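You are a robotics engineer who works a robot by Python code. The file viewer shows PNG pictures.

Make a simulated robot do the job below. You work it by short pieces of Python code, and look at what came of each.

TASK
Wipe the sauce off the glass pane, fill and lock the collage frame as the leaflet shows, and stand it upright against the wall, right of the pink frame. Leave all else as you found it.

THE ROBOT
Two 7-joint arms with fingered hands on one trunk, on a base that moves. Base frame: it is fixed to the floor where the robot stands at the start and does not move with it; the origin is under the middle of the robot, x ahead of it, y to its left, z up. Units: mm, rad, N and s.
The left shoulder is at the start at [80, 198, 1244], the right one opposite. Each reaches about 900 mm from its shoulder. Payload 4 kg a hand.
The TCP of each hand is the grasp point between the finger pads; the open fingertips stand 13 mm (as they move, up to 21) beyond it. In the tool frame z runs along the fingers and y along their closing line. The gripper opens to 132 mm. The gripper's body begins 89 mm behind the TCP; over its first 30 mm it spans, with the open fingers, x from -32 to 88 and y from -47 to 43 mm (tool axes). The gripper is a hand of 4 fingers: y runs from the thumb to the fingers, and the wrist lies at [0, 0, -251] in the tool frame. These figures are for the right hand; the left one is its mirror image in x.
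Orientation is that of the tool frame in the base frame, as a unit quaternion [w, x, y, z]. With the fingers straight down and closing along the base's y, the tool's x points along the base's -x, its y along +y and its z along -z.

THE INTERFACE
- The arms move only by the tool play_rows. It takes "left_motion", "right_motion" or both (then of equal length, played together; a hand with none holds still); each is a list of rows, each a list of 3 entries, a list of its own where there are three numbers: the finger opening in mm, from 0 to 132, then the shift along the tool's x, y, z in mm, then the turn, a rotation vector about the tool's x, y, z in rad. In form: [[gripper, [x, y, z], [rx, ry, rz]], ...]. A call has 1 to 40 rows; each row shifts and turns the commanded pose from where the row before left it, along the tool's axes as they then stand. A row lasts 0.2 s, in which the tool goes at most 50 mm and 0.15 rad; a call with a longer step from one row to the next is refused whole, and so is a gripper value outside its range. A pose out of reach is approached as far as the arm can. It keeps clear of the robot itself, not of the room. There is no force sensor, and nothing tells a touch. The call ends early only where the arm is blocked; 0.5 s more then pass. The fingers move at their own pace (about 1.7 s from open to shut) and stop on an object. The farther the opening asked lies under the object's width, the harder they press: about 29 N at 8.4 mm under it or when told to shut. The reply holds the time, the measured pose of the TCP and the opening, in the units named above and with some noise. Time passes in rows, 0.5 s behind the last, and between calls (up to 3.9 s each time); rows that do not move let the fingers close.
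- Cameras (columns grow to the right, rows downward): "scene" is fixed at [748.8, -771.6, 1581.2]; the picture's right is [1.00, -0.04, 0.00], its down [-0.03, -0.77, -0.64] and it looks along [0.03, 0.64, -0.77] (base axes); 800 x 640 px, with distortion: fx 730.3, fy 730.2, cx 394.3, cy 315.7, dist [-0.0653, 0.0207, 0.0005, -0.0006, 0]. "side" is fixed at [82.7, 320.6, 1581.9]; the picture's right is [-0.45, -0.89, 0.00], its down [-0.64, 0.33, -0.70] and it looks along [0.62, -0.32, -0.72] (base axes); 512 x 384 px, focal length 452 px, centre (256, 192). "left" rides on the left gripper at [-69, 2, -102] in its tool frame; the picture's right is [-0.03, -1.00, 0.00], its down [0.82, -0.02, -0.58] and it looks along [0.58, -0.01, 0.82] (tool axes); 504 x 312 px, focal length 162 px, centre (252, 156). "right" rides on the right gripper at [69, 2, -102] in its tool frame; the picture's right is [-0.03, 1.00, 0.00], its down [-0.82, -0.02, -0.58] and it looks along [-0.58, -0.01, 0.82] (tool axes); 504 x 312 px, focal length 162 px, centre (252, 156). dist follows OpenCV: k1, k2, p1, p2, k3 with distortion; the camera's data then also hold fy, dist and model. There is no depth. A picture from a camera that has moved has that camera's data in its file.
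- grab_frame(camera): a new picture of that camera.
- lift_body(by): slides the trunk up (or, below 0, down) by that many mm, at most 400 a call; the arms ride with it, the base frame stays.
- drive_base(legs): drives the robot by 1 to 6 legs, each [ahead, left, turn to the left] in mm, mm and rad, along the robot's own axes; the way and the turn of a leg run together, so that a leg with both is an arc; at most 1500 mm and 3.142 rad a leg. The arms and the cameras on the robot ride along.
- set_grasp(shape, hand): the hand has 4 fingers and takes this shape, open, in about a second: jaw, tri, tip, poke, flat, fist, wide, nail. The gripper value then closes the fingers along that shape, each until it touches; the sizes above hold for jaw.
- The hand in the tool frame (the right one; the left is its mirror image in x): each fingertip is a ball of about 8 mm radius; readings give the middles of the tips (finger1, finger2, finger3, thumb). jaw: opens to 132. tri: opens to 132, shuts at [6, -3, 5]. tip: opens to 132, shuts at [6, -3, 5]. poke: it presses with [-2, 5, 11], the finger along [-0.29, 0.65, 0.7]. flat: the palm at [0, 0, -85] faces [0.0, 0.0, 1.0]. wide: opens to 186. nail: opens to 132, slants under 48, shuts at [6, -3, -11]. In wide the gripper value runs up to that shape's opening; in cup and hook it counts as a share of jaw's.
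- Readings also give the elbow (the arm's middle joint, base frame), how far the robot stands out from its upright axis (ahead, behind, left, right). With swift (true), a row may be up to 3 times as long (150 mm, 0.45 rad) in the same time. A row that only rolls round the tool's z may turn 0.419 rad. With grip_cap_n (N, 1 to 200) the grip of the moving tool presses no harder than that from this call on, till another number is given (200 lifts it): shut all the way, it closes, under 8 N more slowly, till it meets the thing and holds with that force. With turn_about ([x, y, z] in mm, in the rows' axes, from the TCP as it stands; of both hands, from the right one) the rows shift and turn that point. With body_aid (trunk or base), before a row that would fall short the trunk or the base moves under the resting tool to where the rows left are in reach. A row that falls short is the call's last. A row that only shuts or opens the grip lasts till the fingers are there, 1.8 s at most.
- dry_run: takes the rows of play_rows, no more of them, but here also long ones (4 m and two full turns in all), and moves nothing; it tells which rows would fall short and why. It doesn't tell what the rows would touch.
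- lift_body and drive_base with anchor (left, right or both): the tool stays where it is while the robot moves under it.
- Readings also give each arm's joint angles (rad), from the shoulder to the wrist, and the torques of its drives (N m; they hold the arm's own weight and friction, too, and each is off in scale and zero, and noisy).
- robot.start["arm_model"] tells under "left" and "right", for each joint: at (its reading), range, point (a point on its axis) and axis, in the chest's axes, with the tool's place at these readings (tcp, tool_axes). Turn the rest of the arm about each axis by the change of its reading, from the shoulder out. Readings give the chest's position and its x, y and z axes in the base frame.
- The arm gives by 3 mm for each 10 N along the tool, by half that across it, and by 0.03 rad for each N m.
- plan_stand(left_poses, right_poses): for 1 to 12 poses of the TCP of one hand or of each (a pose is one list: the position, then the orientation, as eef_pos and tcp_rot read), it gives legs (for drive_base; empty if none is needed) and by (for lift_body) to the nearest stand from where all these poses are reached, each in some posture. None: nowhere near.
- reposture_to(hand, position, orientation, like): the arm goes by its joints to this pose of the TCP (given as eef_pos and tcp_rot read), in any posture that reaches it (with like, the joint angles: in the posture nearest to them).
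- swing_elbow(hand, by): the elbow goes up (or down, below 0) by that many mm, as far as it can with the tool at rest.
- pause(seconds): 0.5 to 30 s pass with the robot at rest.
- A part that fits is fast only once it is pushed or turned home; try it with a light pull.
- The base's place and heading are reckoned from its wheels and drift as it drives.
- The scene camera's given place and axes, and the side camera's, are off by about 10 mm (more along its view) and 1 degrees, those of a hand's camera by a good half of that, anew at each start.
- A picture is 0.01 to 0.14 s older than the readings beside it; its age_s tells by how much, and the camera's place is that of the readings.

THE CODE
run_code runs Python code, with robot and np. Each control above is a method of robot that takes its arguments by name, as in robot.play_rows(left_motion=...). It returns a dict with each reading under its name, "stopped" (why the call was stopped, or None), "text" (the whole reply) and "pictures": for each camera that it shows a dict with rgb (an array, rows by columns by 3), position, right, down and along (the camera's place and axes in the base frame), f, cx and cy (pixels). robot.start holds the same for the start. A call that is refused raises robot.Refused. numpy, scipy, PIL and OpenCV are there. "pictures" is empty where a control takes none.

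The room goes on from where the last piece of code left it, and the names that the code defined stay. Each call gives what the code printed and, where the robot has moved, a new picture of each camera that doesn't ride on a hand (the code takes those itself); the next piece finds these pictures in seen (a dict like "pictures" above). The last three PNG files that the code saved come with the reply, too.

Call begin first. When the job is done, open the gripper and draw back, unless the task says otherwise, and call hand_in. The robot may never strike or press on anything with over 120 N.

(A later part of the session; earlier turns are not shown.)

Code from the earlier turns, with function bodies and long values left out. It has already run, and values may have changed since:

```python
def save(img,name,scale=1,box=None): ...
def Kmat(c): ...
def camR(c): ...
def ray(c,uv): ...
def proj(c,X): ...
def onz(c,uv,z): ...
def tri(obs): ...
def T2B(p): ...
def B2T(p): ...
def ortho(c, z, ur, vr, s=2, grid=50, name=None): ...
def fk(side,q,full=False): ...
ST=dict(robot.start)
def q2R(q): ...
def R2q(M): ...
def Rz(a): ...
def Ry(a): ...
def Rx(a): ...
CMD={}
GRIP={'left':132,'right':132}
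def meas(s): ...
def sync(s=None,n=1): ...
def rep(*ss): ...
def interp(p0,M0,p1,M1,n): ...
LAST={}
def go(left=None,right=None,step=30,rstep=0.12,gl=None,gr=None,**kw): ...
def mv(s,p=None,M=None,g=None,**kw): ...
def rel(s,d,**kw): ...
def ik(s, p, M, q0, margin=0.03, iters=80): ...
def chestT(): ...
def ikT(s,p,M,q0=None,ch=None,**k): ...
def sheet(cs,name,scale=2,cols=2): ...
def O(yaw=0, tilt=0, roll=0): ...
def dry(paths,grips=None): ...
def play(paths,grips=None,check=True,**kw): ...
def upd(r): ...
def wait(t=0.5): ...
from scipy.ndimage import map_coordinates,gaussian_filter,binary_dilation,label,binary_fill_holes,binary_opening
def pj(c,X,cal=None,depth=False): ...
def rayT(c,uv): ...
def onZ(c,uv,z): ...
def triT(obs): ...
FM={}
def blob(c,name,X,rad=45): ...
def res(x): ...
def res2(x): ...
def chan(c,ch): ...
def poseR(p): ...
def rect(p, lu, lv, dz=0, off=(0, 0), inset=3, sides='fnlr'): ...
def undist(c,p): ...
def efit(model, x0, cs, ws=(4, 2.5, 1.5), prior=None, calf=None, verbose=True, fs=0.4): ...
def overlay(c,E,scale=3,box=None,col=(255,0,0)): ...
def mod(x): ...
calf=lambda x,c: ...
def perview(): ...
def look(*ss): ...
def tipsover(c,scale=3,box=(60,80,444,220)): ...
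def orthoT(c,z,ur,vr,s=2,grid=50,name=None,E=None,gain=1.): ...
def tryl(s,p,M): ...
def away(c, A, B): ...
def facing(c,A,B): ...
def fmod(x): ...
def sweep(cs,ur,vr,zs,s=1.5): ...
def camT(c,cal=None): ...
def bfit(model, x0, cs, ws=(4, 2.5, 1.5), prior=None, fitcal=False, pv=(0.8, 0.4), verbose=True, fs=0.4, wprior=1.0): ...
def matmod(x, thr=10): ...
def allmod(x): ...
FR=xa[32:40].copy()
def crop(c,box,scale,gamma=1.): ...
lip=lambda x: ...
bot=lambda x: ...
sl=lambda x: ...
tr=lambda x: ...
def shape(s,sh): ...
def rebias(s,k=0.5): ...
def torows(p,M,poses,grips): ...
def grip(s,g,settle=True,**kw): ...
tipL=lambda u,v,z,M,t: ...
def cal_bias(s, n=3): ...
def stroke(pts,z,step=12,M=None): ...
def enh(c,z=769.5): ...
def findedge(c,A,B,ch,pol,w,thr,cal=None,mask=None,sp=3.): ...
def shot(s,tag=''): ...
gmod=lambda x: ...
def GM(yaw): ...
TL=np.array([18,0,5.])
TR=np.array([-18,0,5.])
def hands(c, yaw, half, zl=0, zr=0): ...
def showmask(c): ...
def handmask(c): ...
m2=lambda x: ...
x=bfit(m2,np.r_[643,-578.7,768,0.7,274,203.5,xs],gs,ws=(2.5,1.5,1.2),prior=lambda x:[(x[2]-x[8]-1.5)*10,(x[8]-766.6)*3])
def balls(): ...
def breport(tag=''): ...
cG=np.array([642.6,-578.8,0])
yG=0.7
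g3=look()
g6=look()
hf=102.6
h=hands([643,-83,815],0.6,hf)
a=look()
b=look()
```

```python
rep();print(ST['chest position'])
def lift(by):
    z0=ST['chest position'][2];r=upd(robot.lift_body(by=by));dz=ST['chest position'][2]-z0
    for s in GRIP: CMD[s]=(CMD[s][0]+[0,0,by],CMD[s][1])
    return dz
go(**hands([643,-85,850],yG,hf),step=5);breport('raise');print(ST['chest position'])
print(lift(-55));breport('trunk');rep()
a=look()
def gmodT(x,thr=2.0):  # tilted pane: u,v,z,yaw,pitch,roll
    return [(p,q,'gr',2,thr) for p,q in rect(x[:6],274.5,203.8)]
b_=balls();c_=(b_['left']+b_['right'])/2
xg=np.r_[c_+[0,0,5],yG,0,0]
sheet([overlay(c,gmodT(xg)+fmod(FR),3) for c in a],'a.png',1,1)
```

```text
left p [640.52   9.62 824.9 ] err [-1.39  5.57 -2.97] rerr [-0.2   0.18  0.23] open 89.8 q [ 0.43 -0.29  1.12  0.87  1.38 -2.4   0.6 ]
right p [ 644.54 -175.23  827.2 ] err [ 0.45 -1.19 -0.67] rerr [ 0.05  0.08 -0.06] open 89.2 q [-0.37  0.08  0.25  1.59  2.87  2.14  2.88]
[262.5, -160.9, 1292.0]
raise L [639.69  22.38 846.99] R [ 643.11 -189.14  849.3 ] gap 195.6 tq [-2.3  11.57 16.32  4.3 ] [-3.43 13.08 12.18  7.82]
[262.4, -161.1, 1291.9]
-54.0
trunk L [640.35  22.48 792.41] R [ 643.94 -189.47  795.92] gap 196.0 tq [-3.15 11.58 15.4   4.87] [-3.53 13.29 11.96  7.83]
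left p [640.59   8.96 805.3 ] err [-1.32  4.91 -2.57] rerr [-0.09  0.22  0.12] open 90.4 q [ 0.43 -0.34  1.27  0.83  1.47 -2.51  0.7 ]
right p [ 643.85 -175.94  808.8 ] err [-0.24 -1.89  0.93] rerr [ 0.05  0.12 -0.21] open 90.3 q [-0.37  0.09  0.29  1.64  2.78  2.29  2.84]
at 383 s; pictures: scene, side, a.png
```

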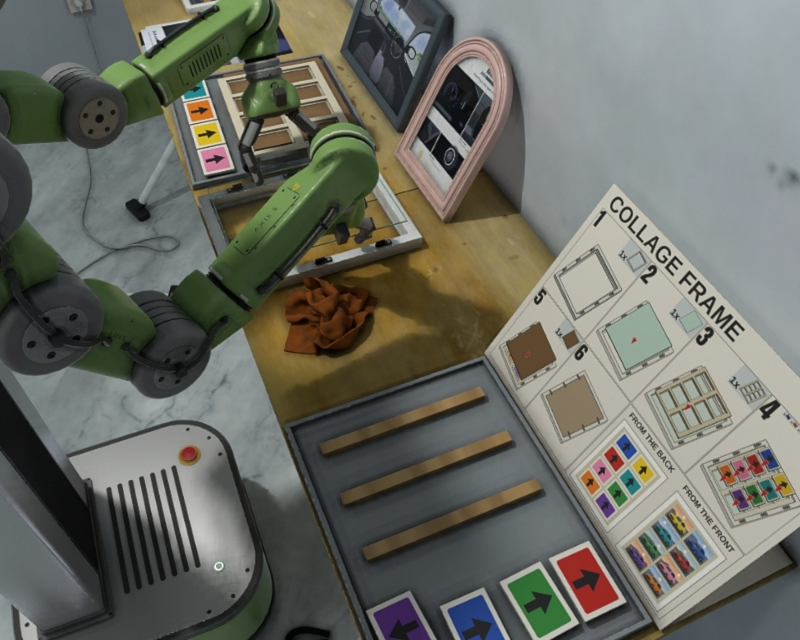

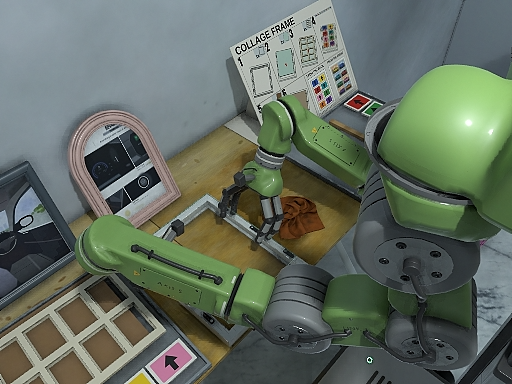

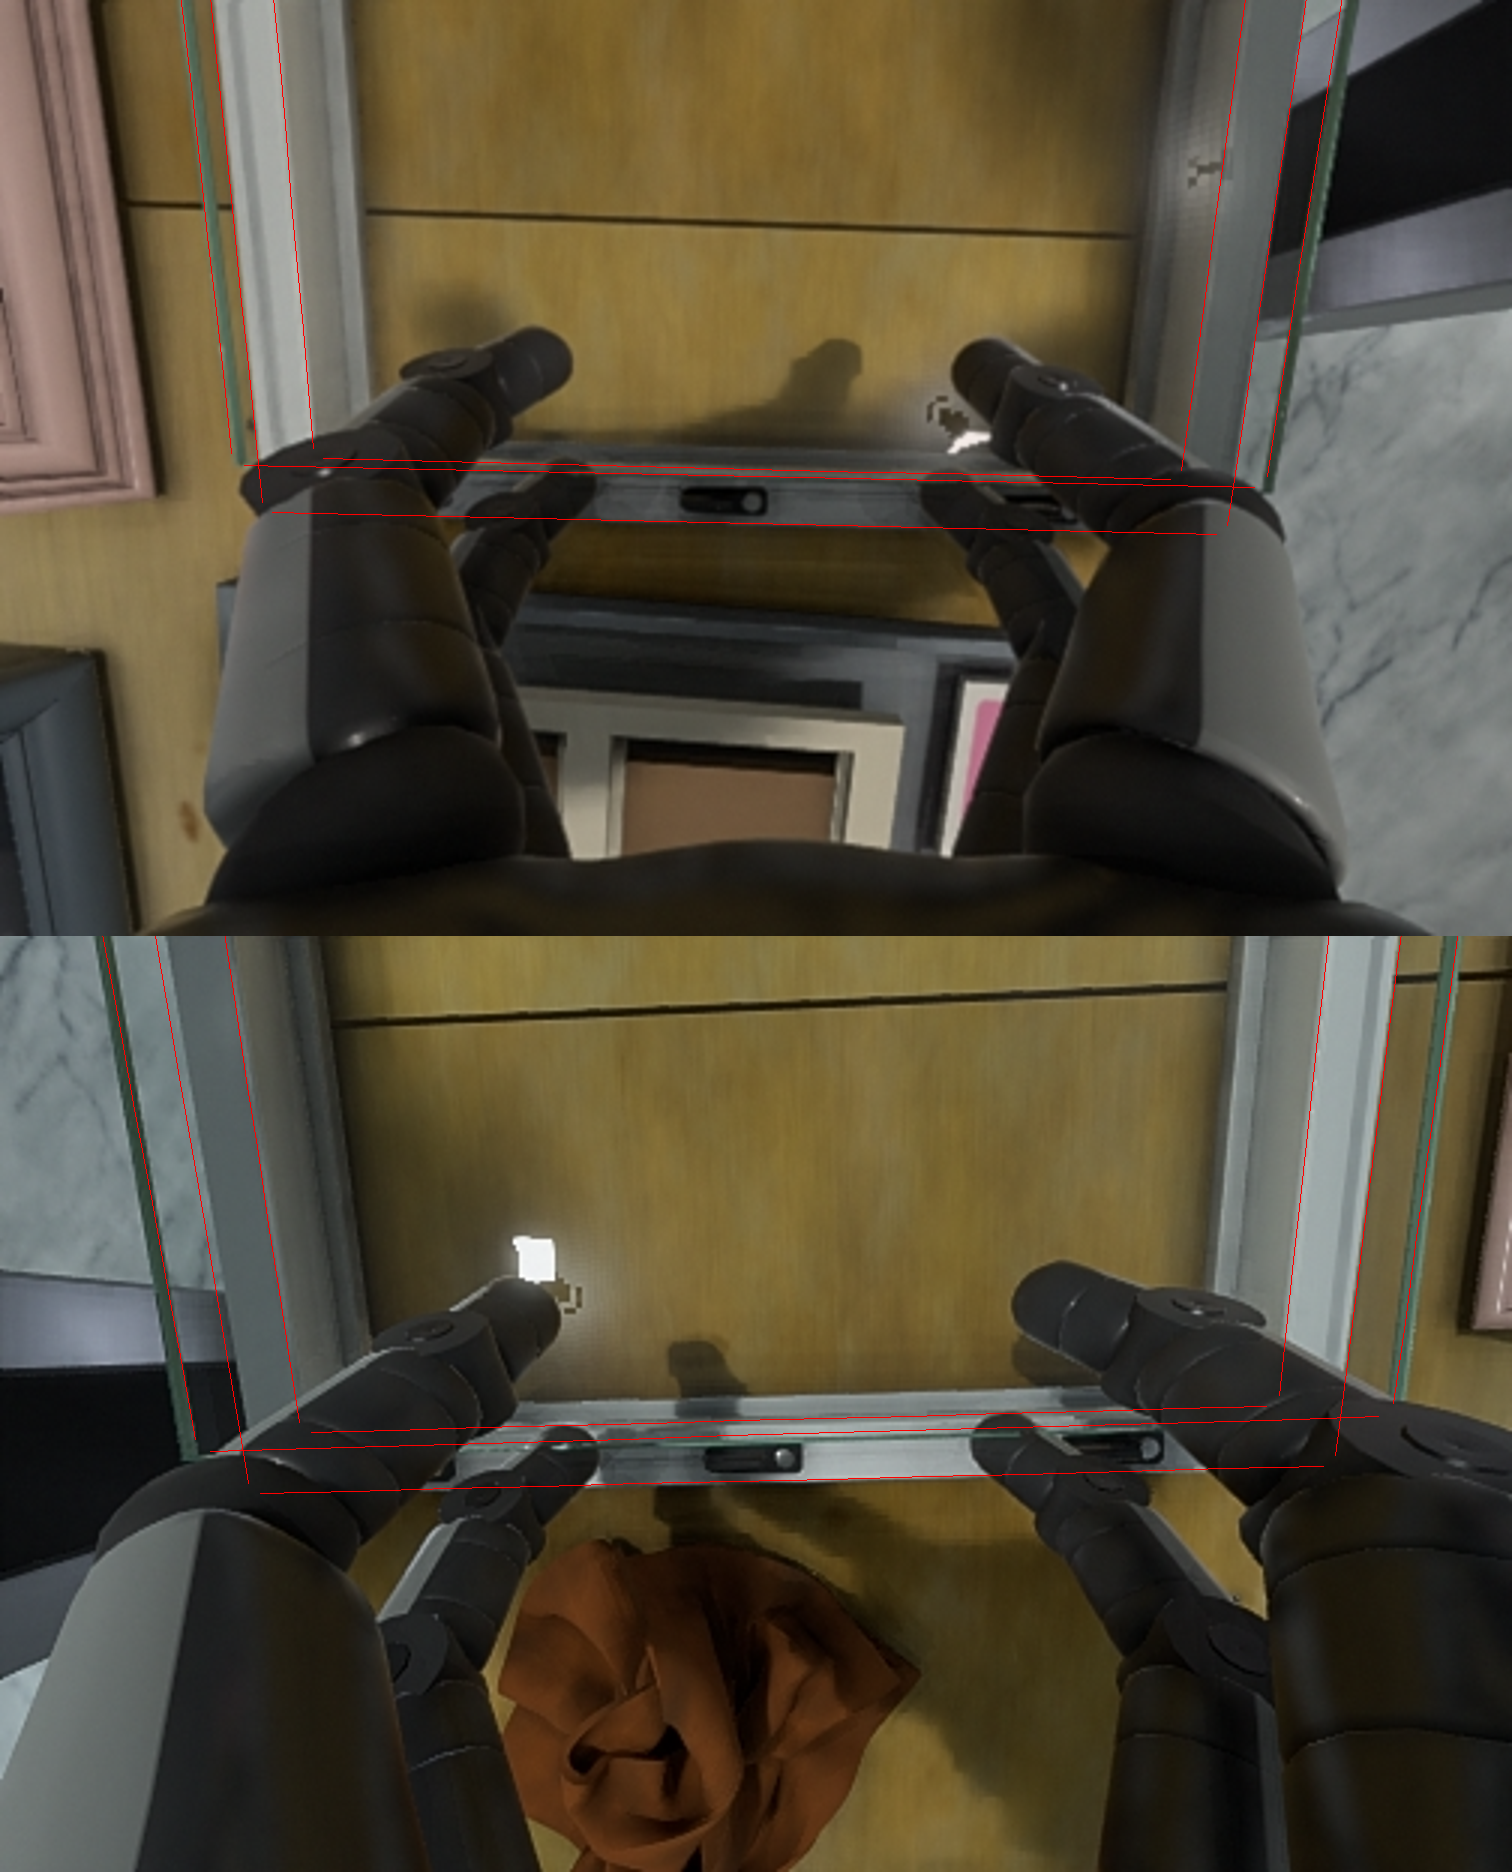

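```python
import types
src_h={'2':8,'3':14}
def findedge(c,A,B,ch,pol,w,thr,cal=None,mask=None,sp=3.):
    n=int(np.clip(np.linalg.norm(B-A)/1.5,4,250));t=np.linspace(0,1,n);X=A+np.outer(t,B-A)
    uv,dz=pj(c,X,cal,True);H,W=c['rgb'].shape[:2]
    ok=(dz>20)&(uv[:,0]>w+2)&(uv[:,0]<W-w-3)&(uv[:,1]>w+2)&(uv[:,1]<H-w-3)
    if ok.sum()<2: return None
    X=X[ok];uv=uv[ok];d=uv[-1]-uv[0];L=np.linalg.norm(d)
    if L<5: return None
    st=max(1,int(sp*len(uv)/L));uv=uv[::st];X=X[::st];d/=L;nr=np.array([-d[1],d[0]])
    if mask is None and c['side'] in FM: mask=c.get('mask',FM[c['side']])
    if mask is not None:
        k=~mask[uv[:,1].astype(int),uv[:,0].astype(int)];uv=uv[k];X=X[k]
        if len(uv)==0: return None
    h={2:8,3:14}.get(abs(pol),3);rid=abs(pol)>=2
    s=np.arange(-w-h/4,w+h/4+.01,0.25);im=chan(c,ch);pr=0;al=(-2,-1,0,1,2) if rid else (-1,0,1)
    for a in al:
        G=uv[:,None,:]+s[None,:,None]*nr+a*d
        pr=pr+map_coordinates(im,[G[...,1],G[...,0]],order=1,mode='nearest')/len(al)
    if rid: pr=pr*np.sign(pol);g=pr[:,h:-h]-np.maximum(pr[:,2*h:],pr[:,:-2*h])
    else:
        g=(pr[:,6:]-pr[:,:-6]);g=np.abs(g) if pol==0 else g*pol
    ss=s[h:-h];i=g.argmax(1);out=[];hw=8 if abs(pol)==3 else 5
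    for j,ii in enumerate(i):
        if g[j,ii]<thr or ii==0 or ii==len(ss)-1: continue
        lo=max(0,ii-hw);hi=min(len(ss),ii+hw+1);wt=np.clip(g[j,lo:hi]-0.5*g[j,ii],0,None)
        out.append(uv[j]+nr*(wt@ss[lo:hi])/wt.sum())
    return np.array(out) if len(out)>=2 else None
def gmodT(x,thr=2.0):
    return [(p,q,'gr',3,3) for p,q in rect(x[:6],274.5,203.8,sides='fn')]+[(p,q,'gr',2,thr) for p,q in rect(x[:6],274.5,203.8,sides='lr')]
LIP=[757.5,262.5,193.6]
def framefix(F): return fmod(F)+[(p,q,'b',1,10) for p,q in rect([F[0],F[1],LIP[0],F[3]],LIP[1],LIP[2])]
def fitglass(cs,x0):
    bfit(lambda x:framefix(FR),[0.],cs,ws=(3,2,1.5),verbose=False,wprior=0.5)
    x=bfit(gmodT,x0,cs,ws=(4,2.5,2),pv=None,verbose=False,prior=lambda x:[x[4]/0.5]);perview()
    print('glass',x,'sd',LAST['sd'],'offset',x[:2]-FR[:2],round(x[3]-FR[3],2),[c['dv'] for c in cs]);return x
xg=fitglass(a,xg)
sheet([overlay(c,gmodT(xg)+fmod(FR),3,(40,0,504,200)) for c in a],'a.png',1,1)
```

```text
{91: (171, 0.19), 92: (158, 0.11)}
glass [640.9  -83.43 800.08   0.68  -0.05  -0.72] sd [0.73 0.09 0.04 0.07 0.26 0.05] offset [-2.34 -0.25] 0.12 [array([ 0.31, -0.31, -0.33,  0.05,  0.17,  0.22]), array([-0.13, -1.5 , -1.48,  0.31,  0.23, -0.1 ])]
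at 383 s; pictures: a.png
```

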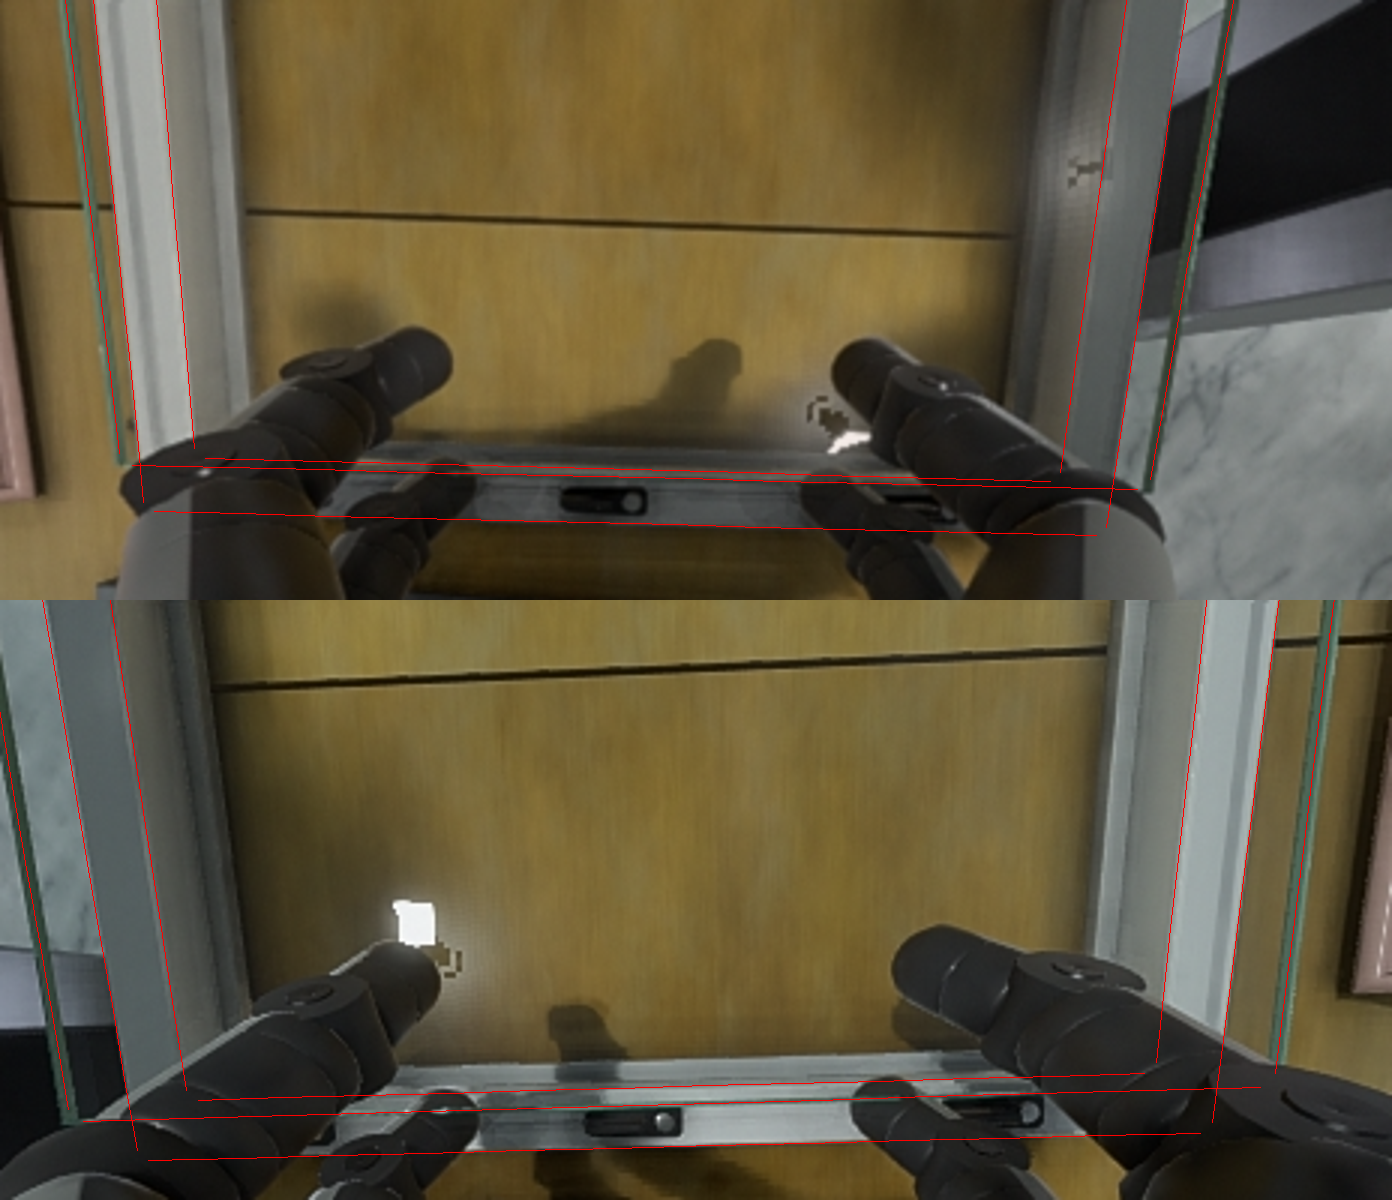

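```python
SL=x[6:].copy() if len(x)==13 else None
print(SL)
for nm,cs in (('squeezed',g3),('lifted',g6)):
    bfit(lambda x:sl(SL),[0.],cs,ws=(3,2,1.5),verbose=False,wprior=0.5)
    xx=bfit(gmodT,[642.6,-578.8,768.2 if nm=='squeezed' else 776,0.7,0,0],cs,ws=(4,2.5,2),pv=None,verbose=False,prior=lambda x:[x[4]/0.1])
    bl=cs[0]['tool'][0]+cs[0]['tool'][1]@TL;br=cs[1]['tool'][0]+cs[1]['tool'][1]@TR
    print(nm,xx,'balls',(bl+br)/2,[c['dv'] for c in cs]);perview()
```

```text
[ 642.42 -578.82  766.55    0.64  231.01   15.9    75.29]
squeezed [ 642.31 -578.47  769.57    0.43   -0.01   -0.15] balls [ 641.55 -578.26  767.1 ] [array([ 0.53, -0.29,  0.59, -0.24,  0.09, -0.  ]), array([ 0.17, -0.36, -0.02, -0.22, -0.17, -0.15])]
{79: (183, 0.16), 80: (136, 0.15)}
lifted [ 641.7  -579.02  777.36    0.55    0.02   -0.49] balls [ 641.89 -578.59  772.95] [array([ 0.18, -0.89,  1.81, -0.28,  0.2 ,  0.21]), array([ 0.93, -0.23, -0.67, -0.37, -0.14, -0.08])]
{85: (161, 0.21), 86: (124, 0.23)}
at 383 s; pictures: none, as the robot has not moved
```

```python
cc=np.array([644.5,-84.8,0])
go(**hands(cc+[0,0,783],yG-0.1,hf,zl=3),step=2);breport('low')
a=look();b_=balls()
xg=fitglass(a,np.r_[(b_['left']+b_['right'])/2+[-1,0,5.5],0.6,0,0])
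sheet([overlay(c,gmodT(xg)+fmod(FR),3,(0,0,504,200)) for c in a],'a.png',1,1)
```

```text
low L [641.54  23.03 783.63] R [ 645.02 -188.01  783.88] gap 195.1 tq [-3.54  9.74 14.96  4.31] [-3.16 12.68 11.47  7.57]
{93: (175, 0.25), 94: (165, 0.1)}
glass [641.05 -83.05 790.02   0.91  -0.51  -0.15] sd [0.77 0.1  0.04 0.07 0.28 0.05] offset [-2.2   0.13] 0.35 [array([ 0.43, -0.4 ,  0.59,  0.16, -0.28,  0.06]), array([-1.77, -1.34,  0.17,  0.06, -0.52,  0.07])]
at 385 s; pictures: scene, side, a.png
```

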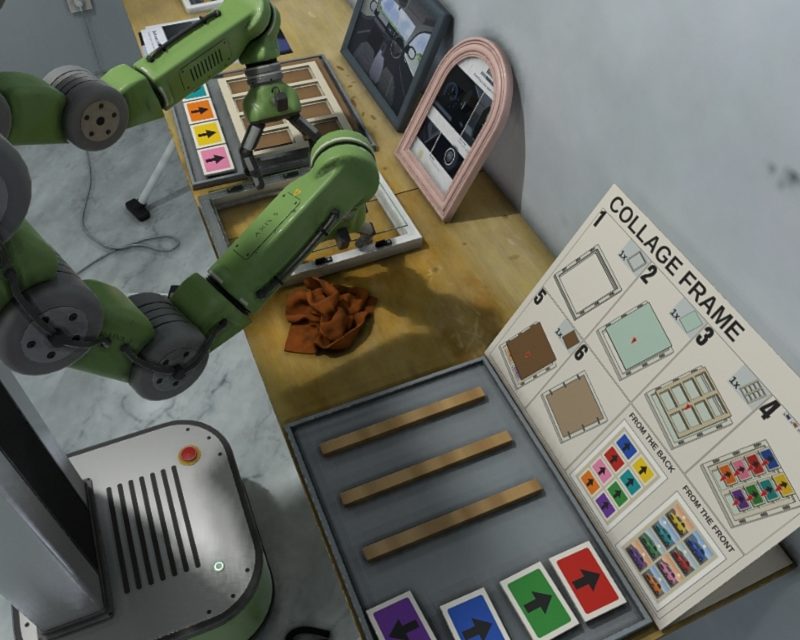

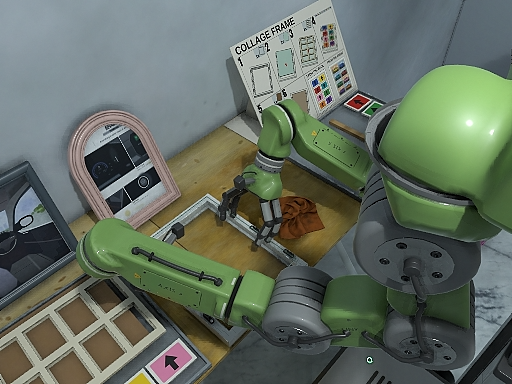

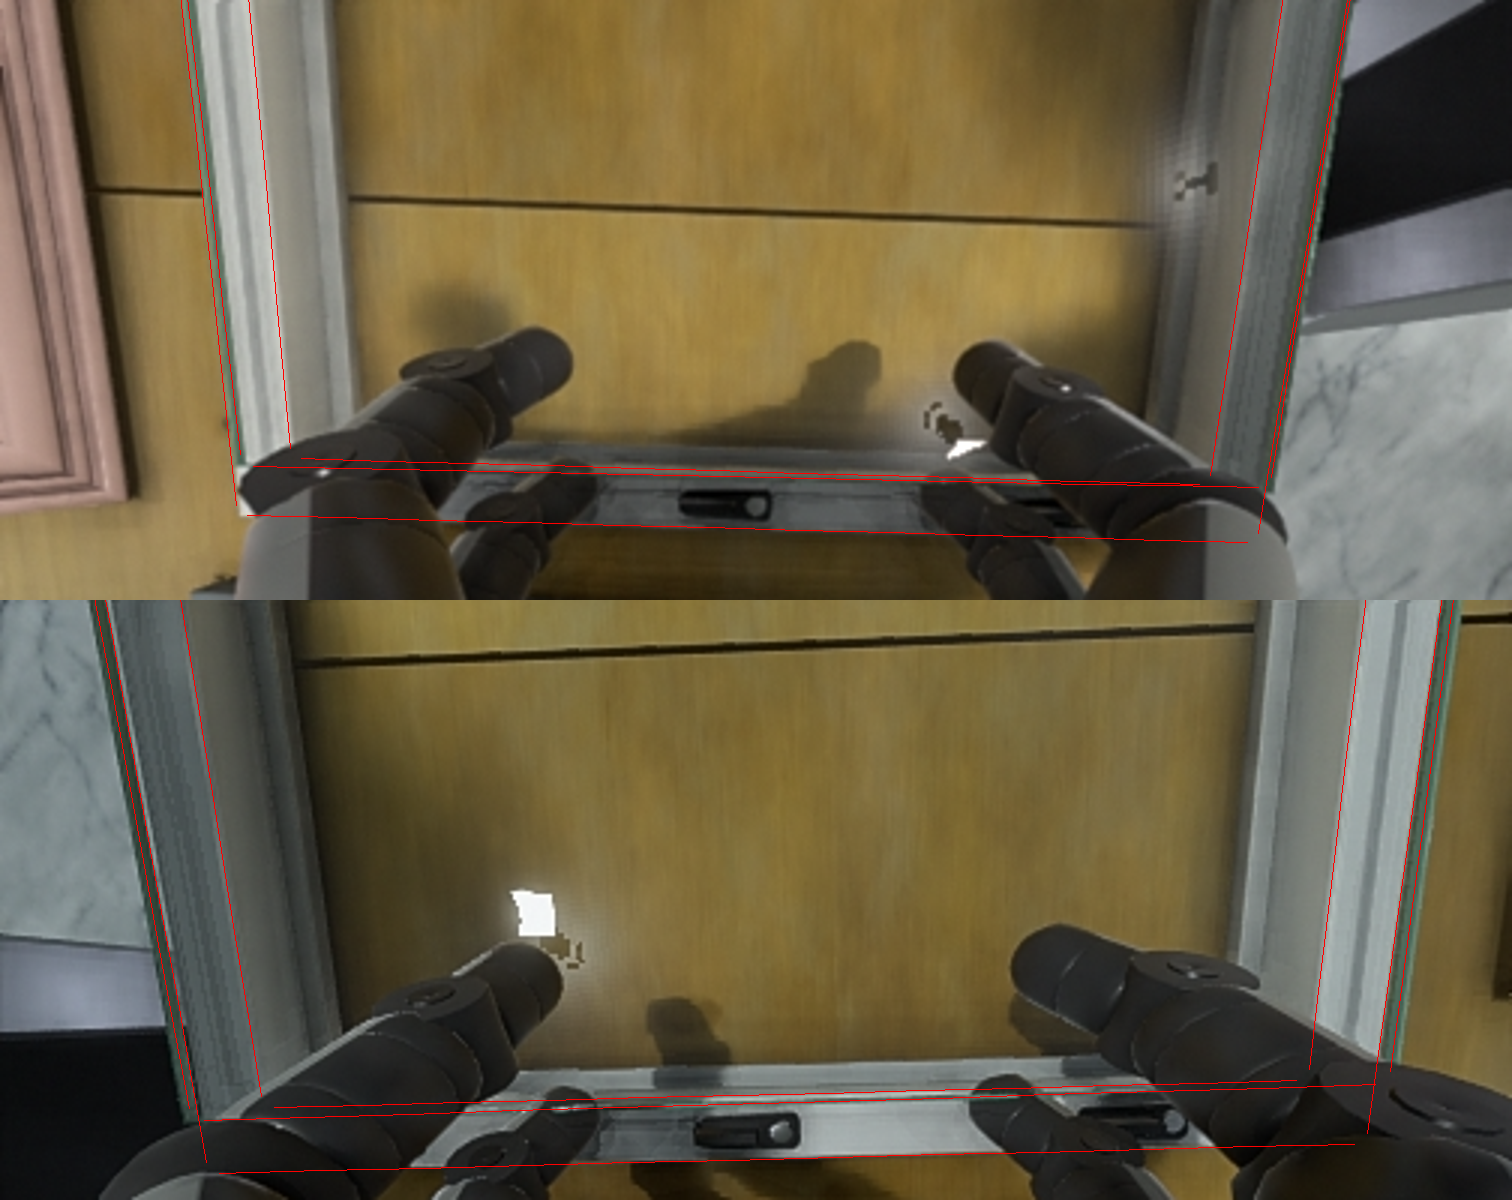

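```python
cc=np.array([645.3,-84.4,0]);yG=0.45
go(**hands(cc+[0,0,782],yG,104.8,zl=1.5),step=0.6);breport('eased');rep()
a=look();b_=balls()
xg=fitglass(a,np.r_[(b_['left']+b_['right'])/2+[-1,0,5.5],0.6,0,0])
sheet([crop(c,(0,0,504,200),3,0.8) for c in a],'a.png',1,1)
```

```text
eased L [643.5   24.24 784.44] R [ 646.34 -189.18  783.84] gap 197.4 tq [-0.81 10.68 13.93  3.7 ] [-1.28 10.44  9.87  6.22]
left p [643.68  10.69 797.3 ] err [-0.9   3.84  0.93] rerr [0.01 0.22 0.11] open 89.9 q [ 0.43 -0.31  1.22  0.83  1.44 -2.48  0.67]
right p [ 646.2  -175.63  796.7 ] err [0.18 0.02 1.83] rerr [ 0.   -0.19 -0.04] open 90.2 q [-0.37  0.1   0.27  1.62  2.81  2.23  2.85]
{95: (170, 0.3), 96: (174, 0.2)}
glass [641.51 -82.95 789.88   0.88  -0.58  -0.29] sd [0.83 0.09 0.05 0.07 0.3  0.05] offset [-1.73  0.23] 0.32 [array([-0.41, -1.01,  0.71,  0.29, -0.46,  0.3 ]), array([ 2.93, -0.33, -0.33, -0.09,  0.94, -0.04])]
at 388 s; pictures: scene, side, a.png
```

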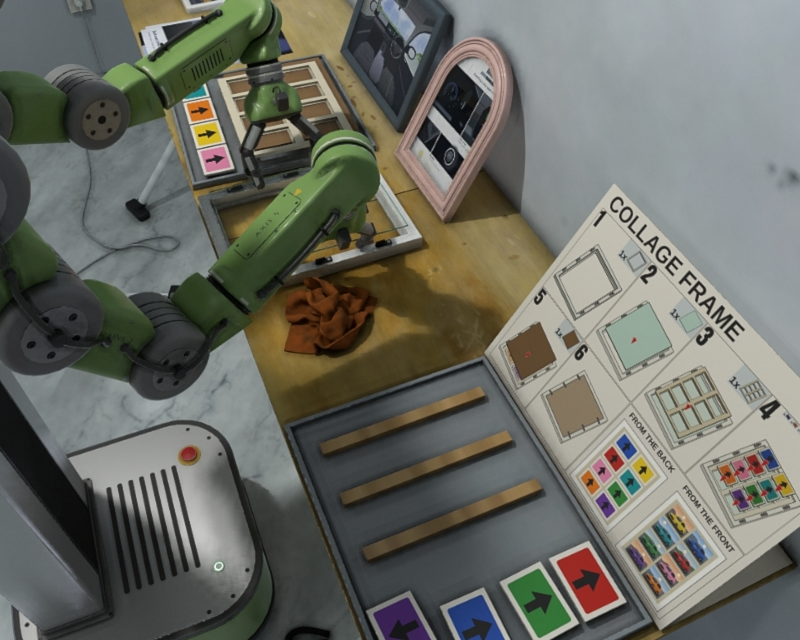

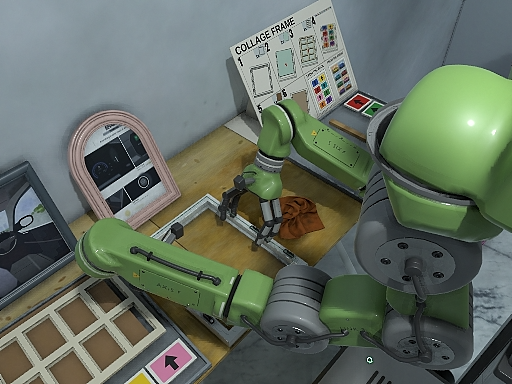

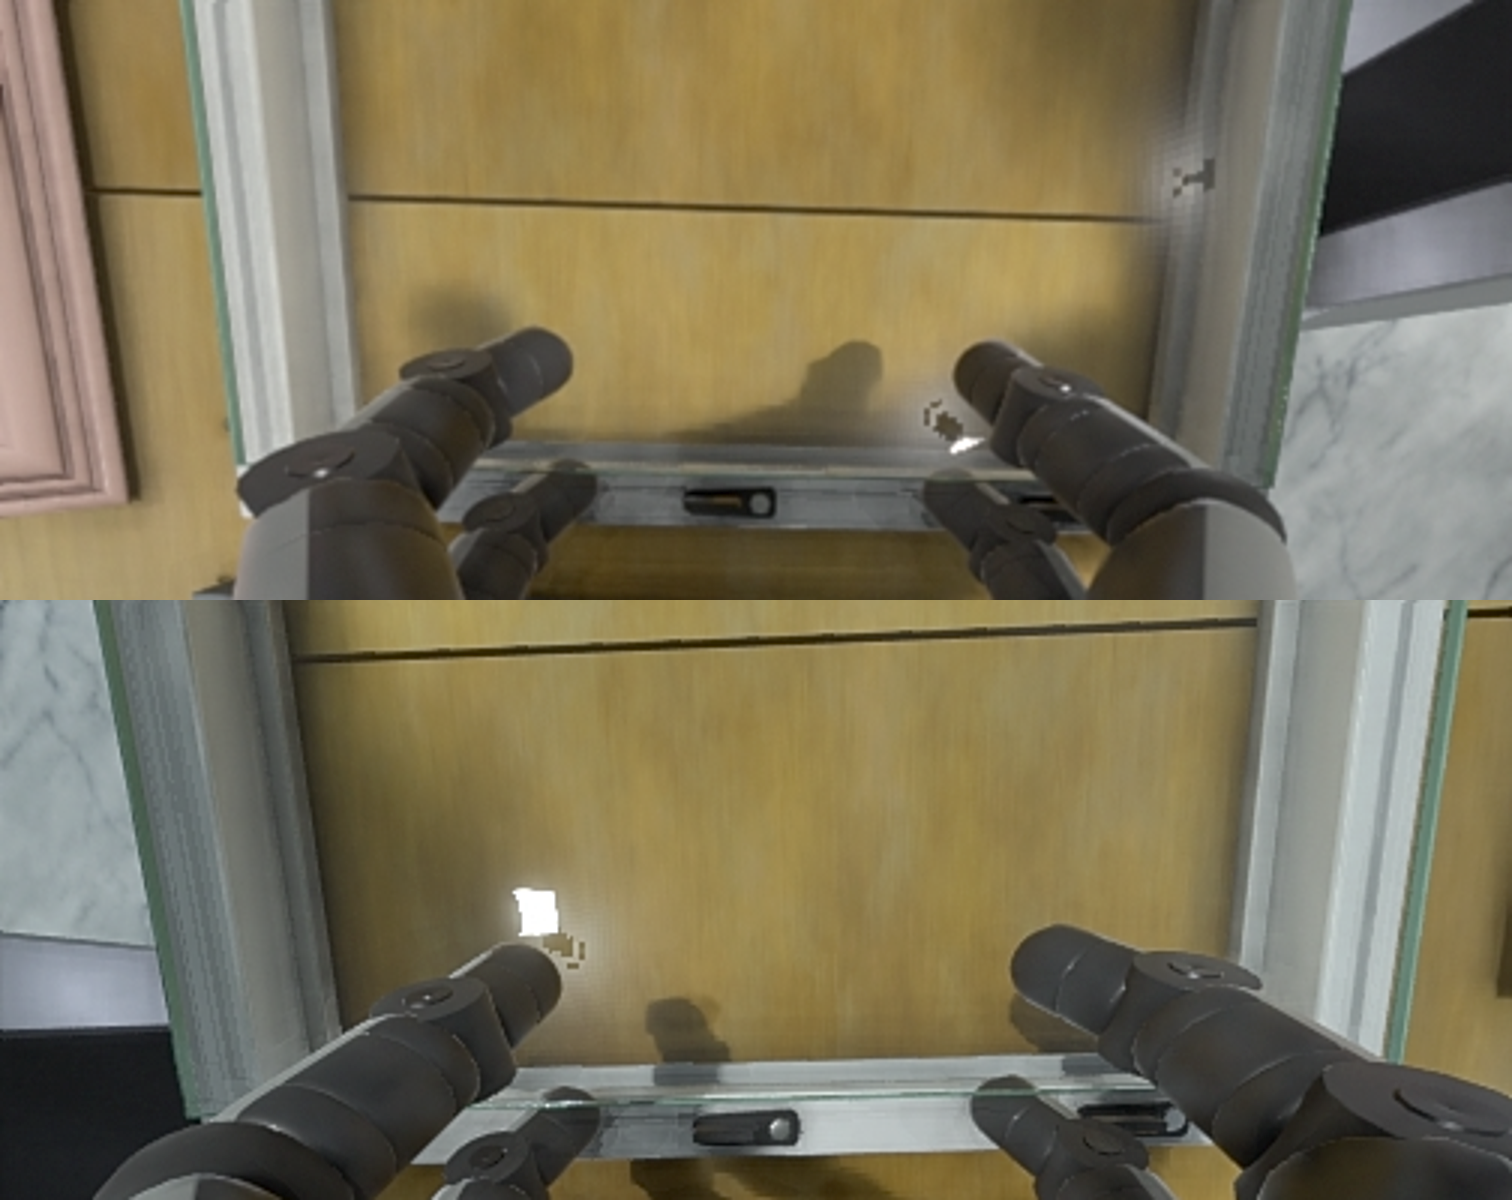

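```python
cc=np.array([645.5,-84.8,0])
go(**hands(cc+[0,0,782],yG,111,zl=0.5),step=0.35);breport('released')
a=look()
sheet([crop(c,(0,0,504,200),3,0.8) for c in a],'a.png',1,1)
```

```text
released L [643.02  27.67 783.57] R [ 645.07 -196.59  783.72] gap 208.3 tq [ 0.59  9.09 12.08  3.19] [-0.92 10.46 10.79  7.46]
at 393 s; pictures: scene, side, a.png
```

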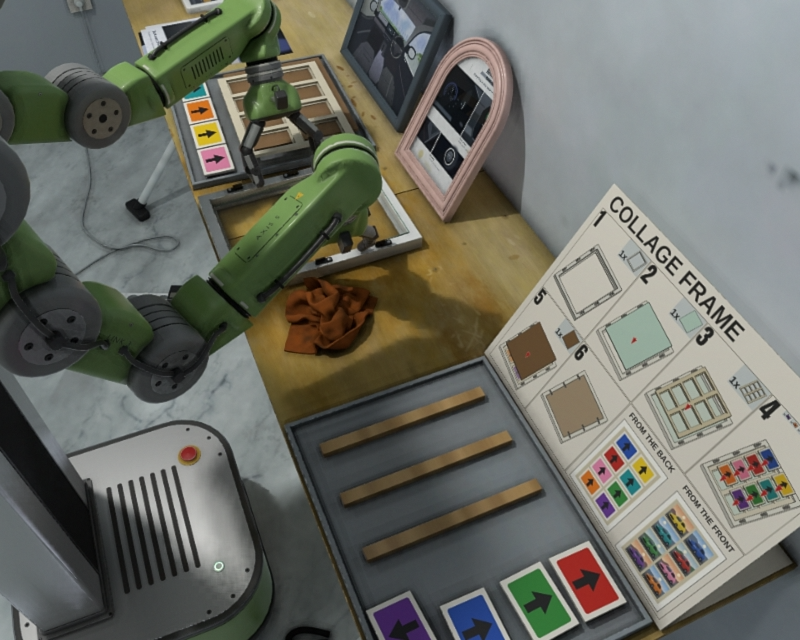

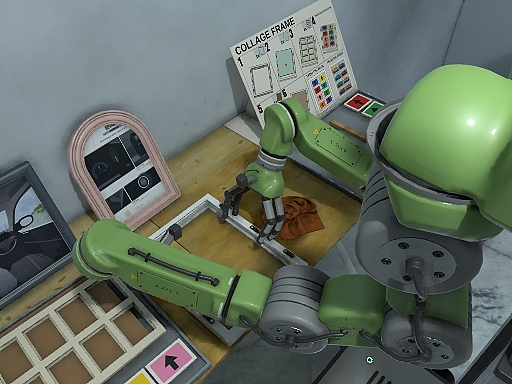

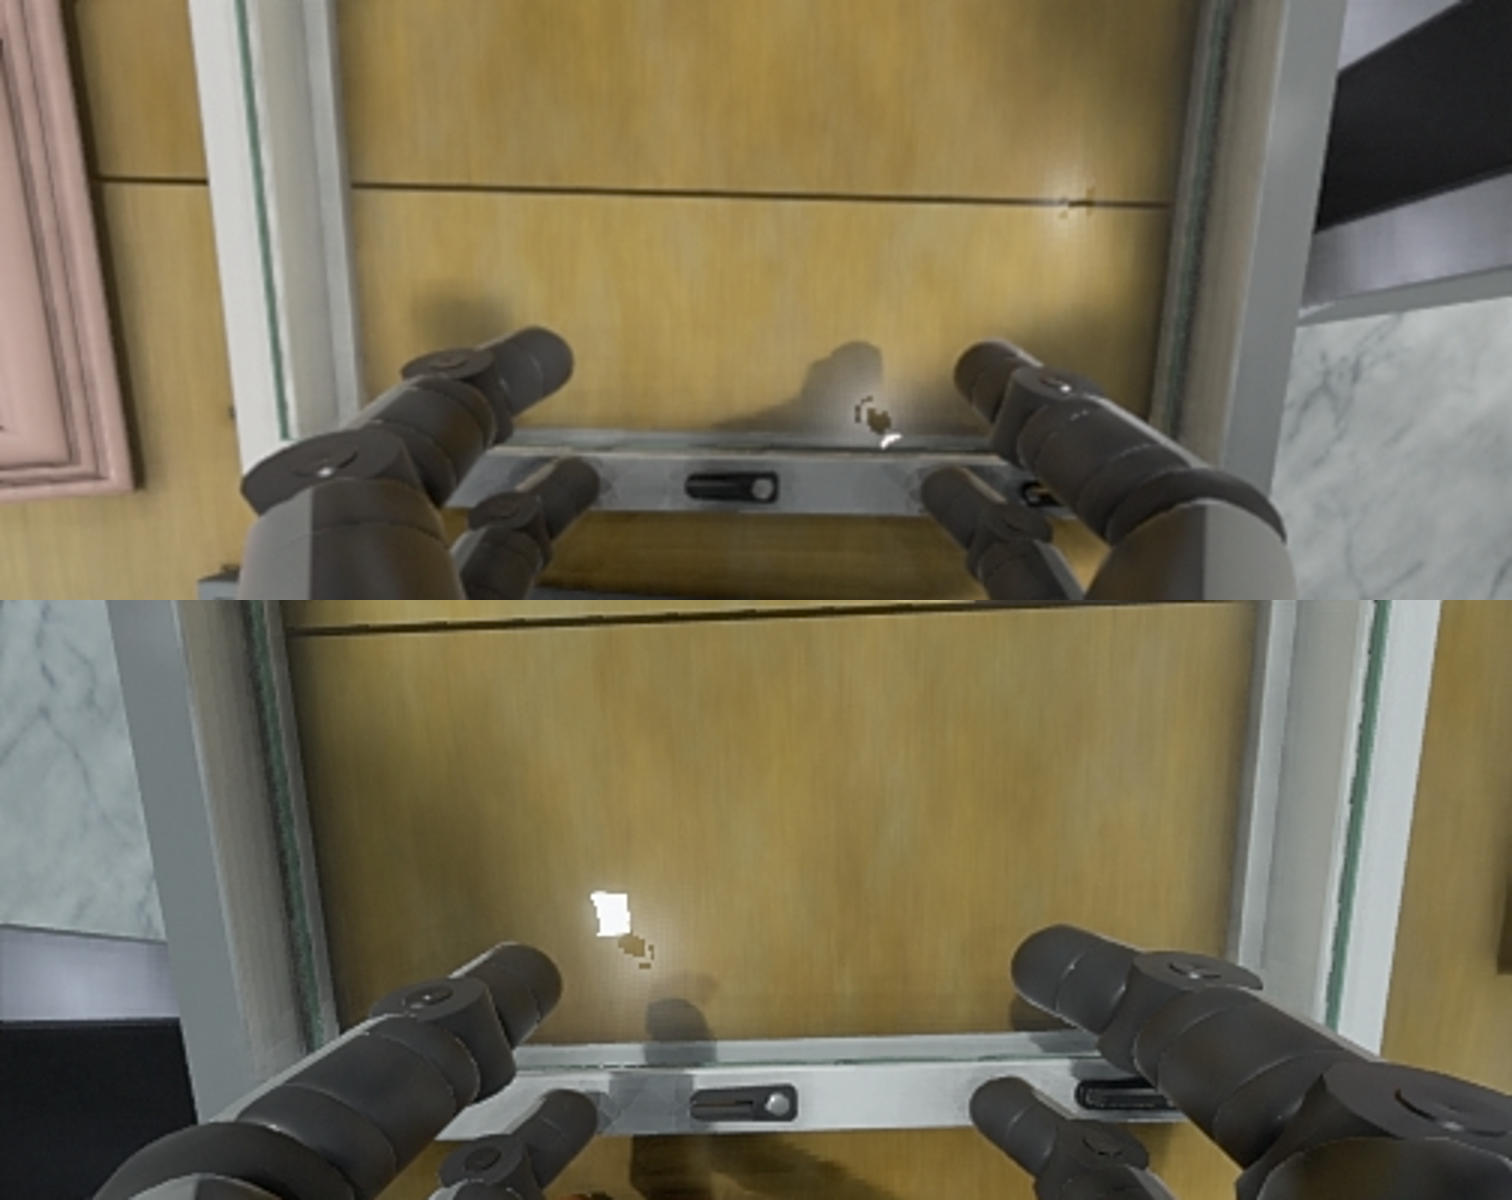

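```python
go(left=CMD['left'][0]+[0,5,50],right=CMD['right'][0]+[0,-5,50],step=10)
mv('right',[620,-330,860],O(-90,10));mv('right',[600,-400,870],O(0,0))
mv('left',[700,-60,850],O(-180,0))
mv('left',[770,-83,820],O(-180,0),g=90)
cal_bias('left',1)
a=look('left')[0]
mv('left',[660,-83,850],O(-180,-15));b=look('left')[0]
sheet([overlay(c,fmod(FR),3) for c in (a,b)],'a.png',1,1);rep()
```

```text
left p [660.53 -83.41 851.5 ] err [ 0.53 -0.41  1.5 ] rerr [ 0.17 -0.22 -0.14] open 91.0 q [-0.09 -0.1   1.26  0.65  1.34 -2.88 -0.16]
right p [ 599.89 -400.26  871.4 ] err [-0.11 -0.26  1.4 ] rerr [ 0.08  0.45 -0.39] open 88.8 q [-0.12 -0.69  1.49  1.17  2.08  2.6   0.63]
at 408 s; pictures: scene, side, a.png
```

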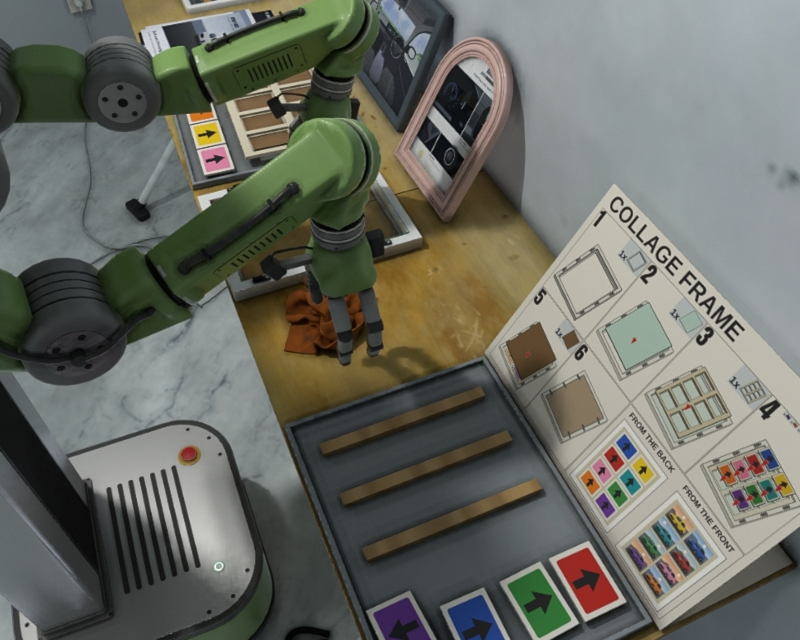

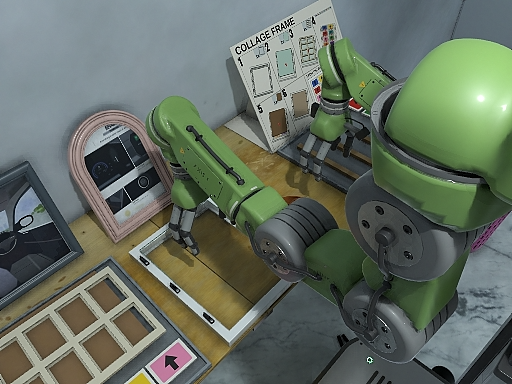

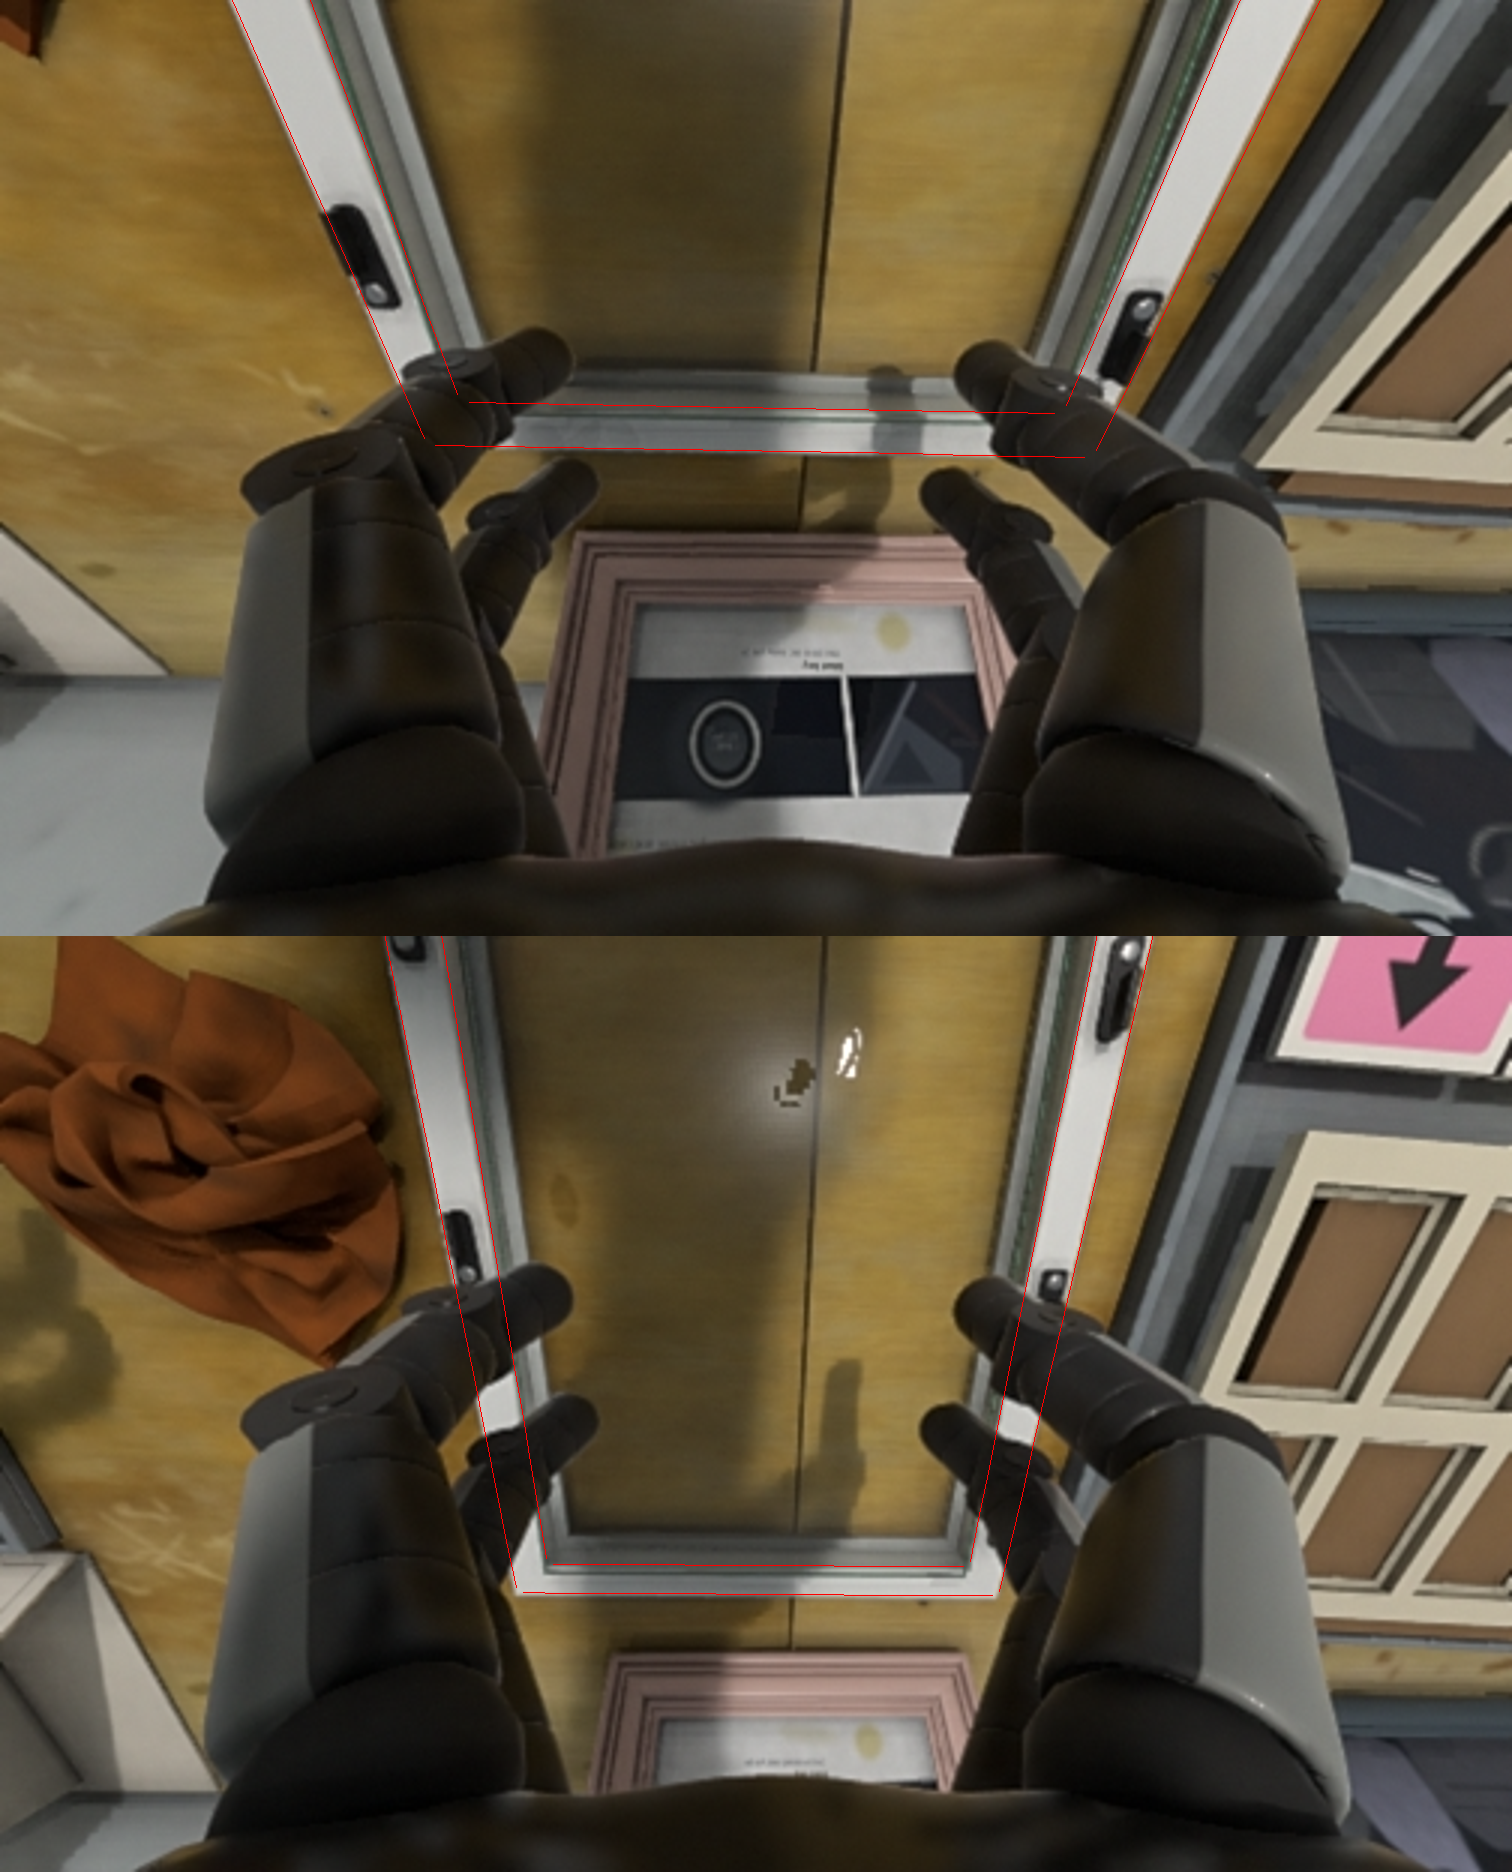

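```python
def touch(s,p,z0,zmin,dz=1.2,thr=2.2,M=None):
    for z in np.arange(z0,zmin,-dz):
        mv(s,[p[0],p[1],z],M,step=8);zz=meas(s)[0][2]
        print(round(z,1),meas(s)[0],np.array(ST[s+'_joint torques'])[1:4])
        if zz-z>thr: break
    return zz
mv('left',[790,-83,830],O(-180,0));rebias('left')
mv('left',[812,-83,800]);rebias('left')
zt=touch('left',[812,-83],792,782)
a=look('left')[0]
sheet([crop(a,(0,0,504,200),3,0.8)],'a.png',1,1)
```

```text
792.0 [813.29 -84.95 791.8 ] [22.21 16.82  4.76]
790.8 [811.86 -82.19 791.3 ] [21.85 17.07  5.07]
789.6 [812.54 -81.48 787.6 ] [22.5  16.21  4.55]
788.4 [812.85 -82.66 788.6 ] [22.25 16.26  4.53]
787.2 [812.68 -83.13 788.5 ] [20.79 15.27  4.16]
786.0 [812.85 -82.66 787.1 ] [21.16 15.13  4.72]
784.8 [812.89 -82.57 786.9 ] [20.08 14.24  3.78]
783.6 [812.91 -82.79 787.2 ] [19.22 13.46  3.82]
at 415 s; pictures: scene, side, a.png
```

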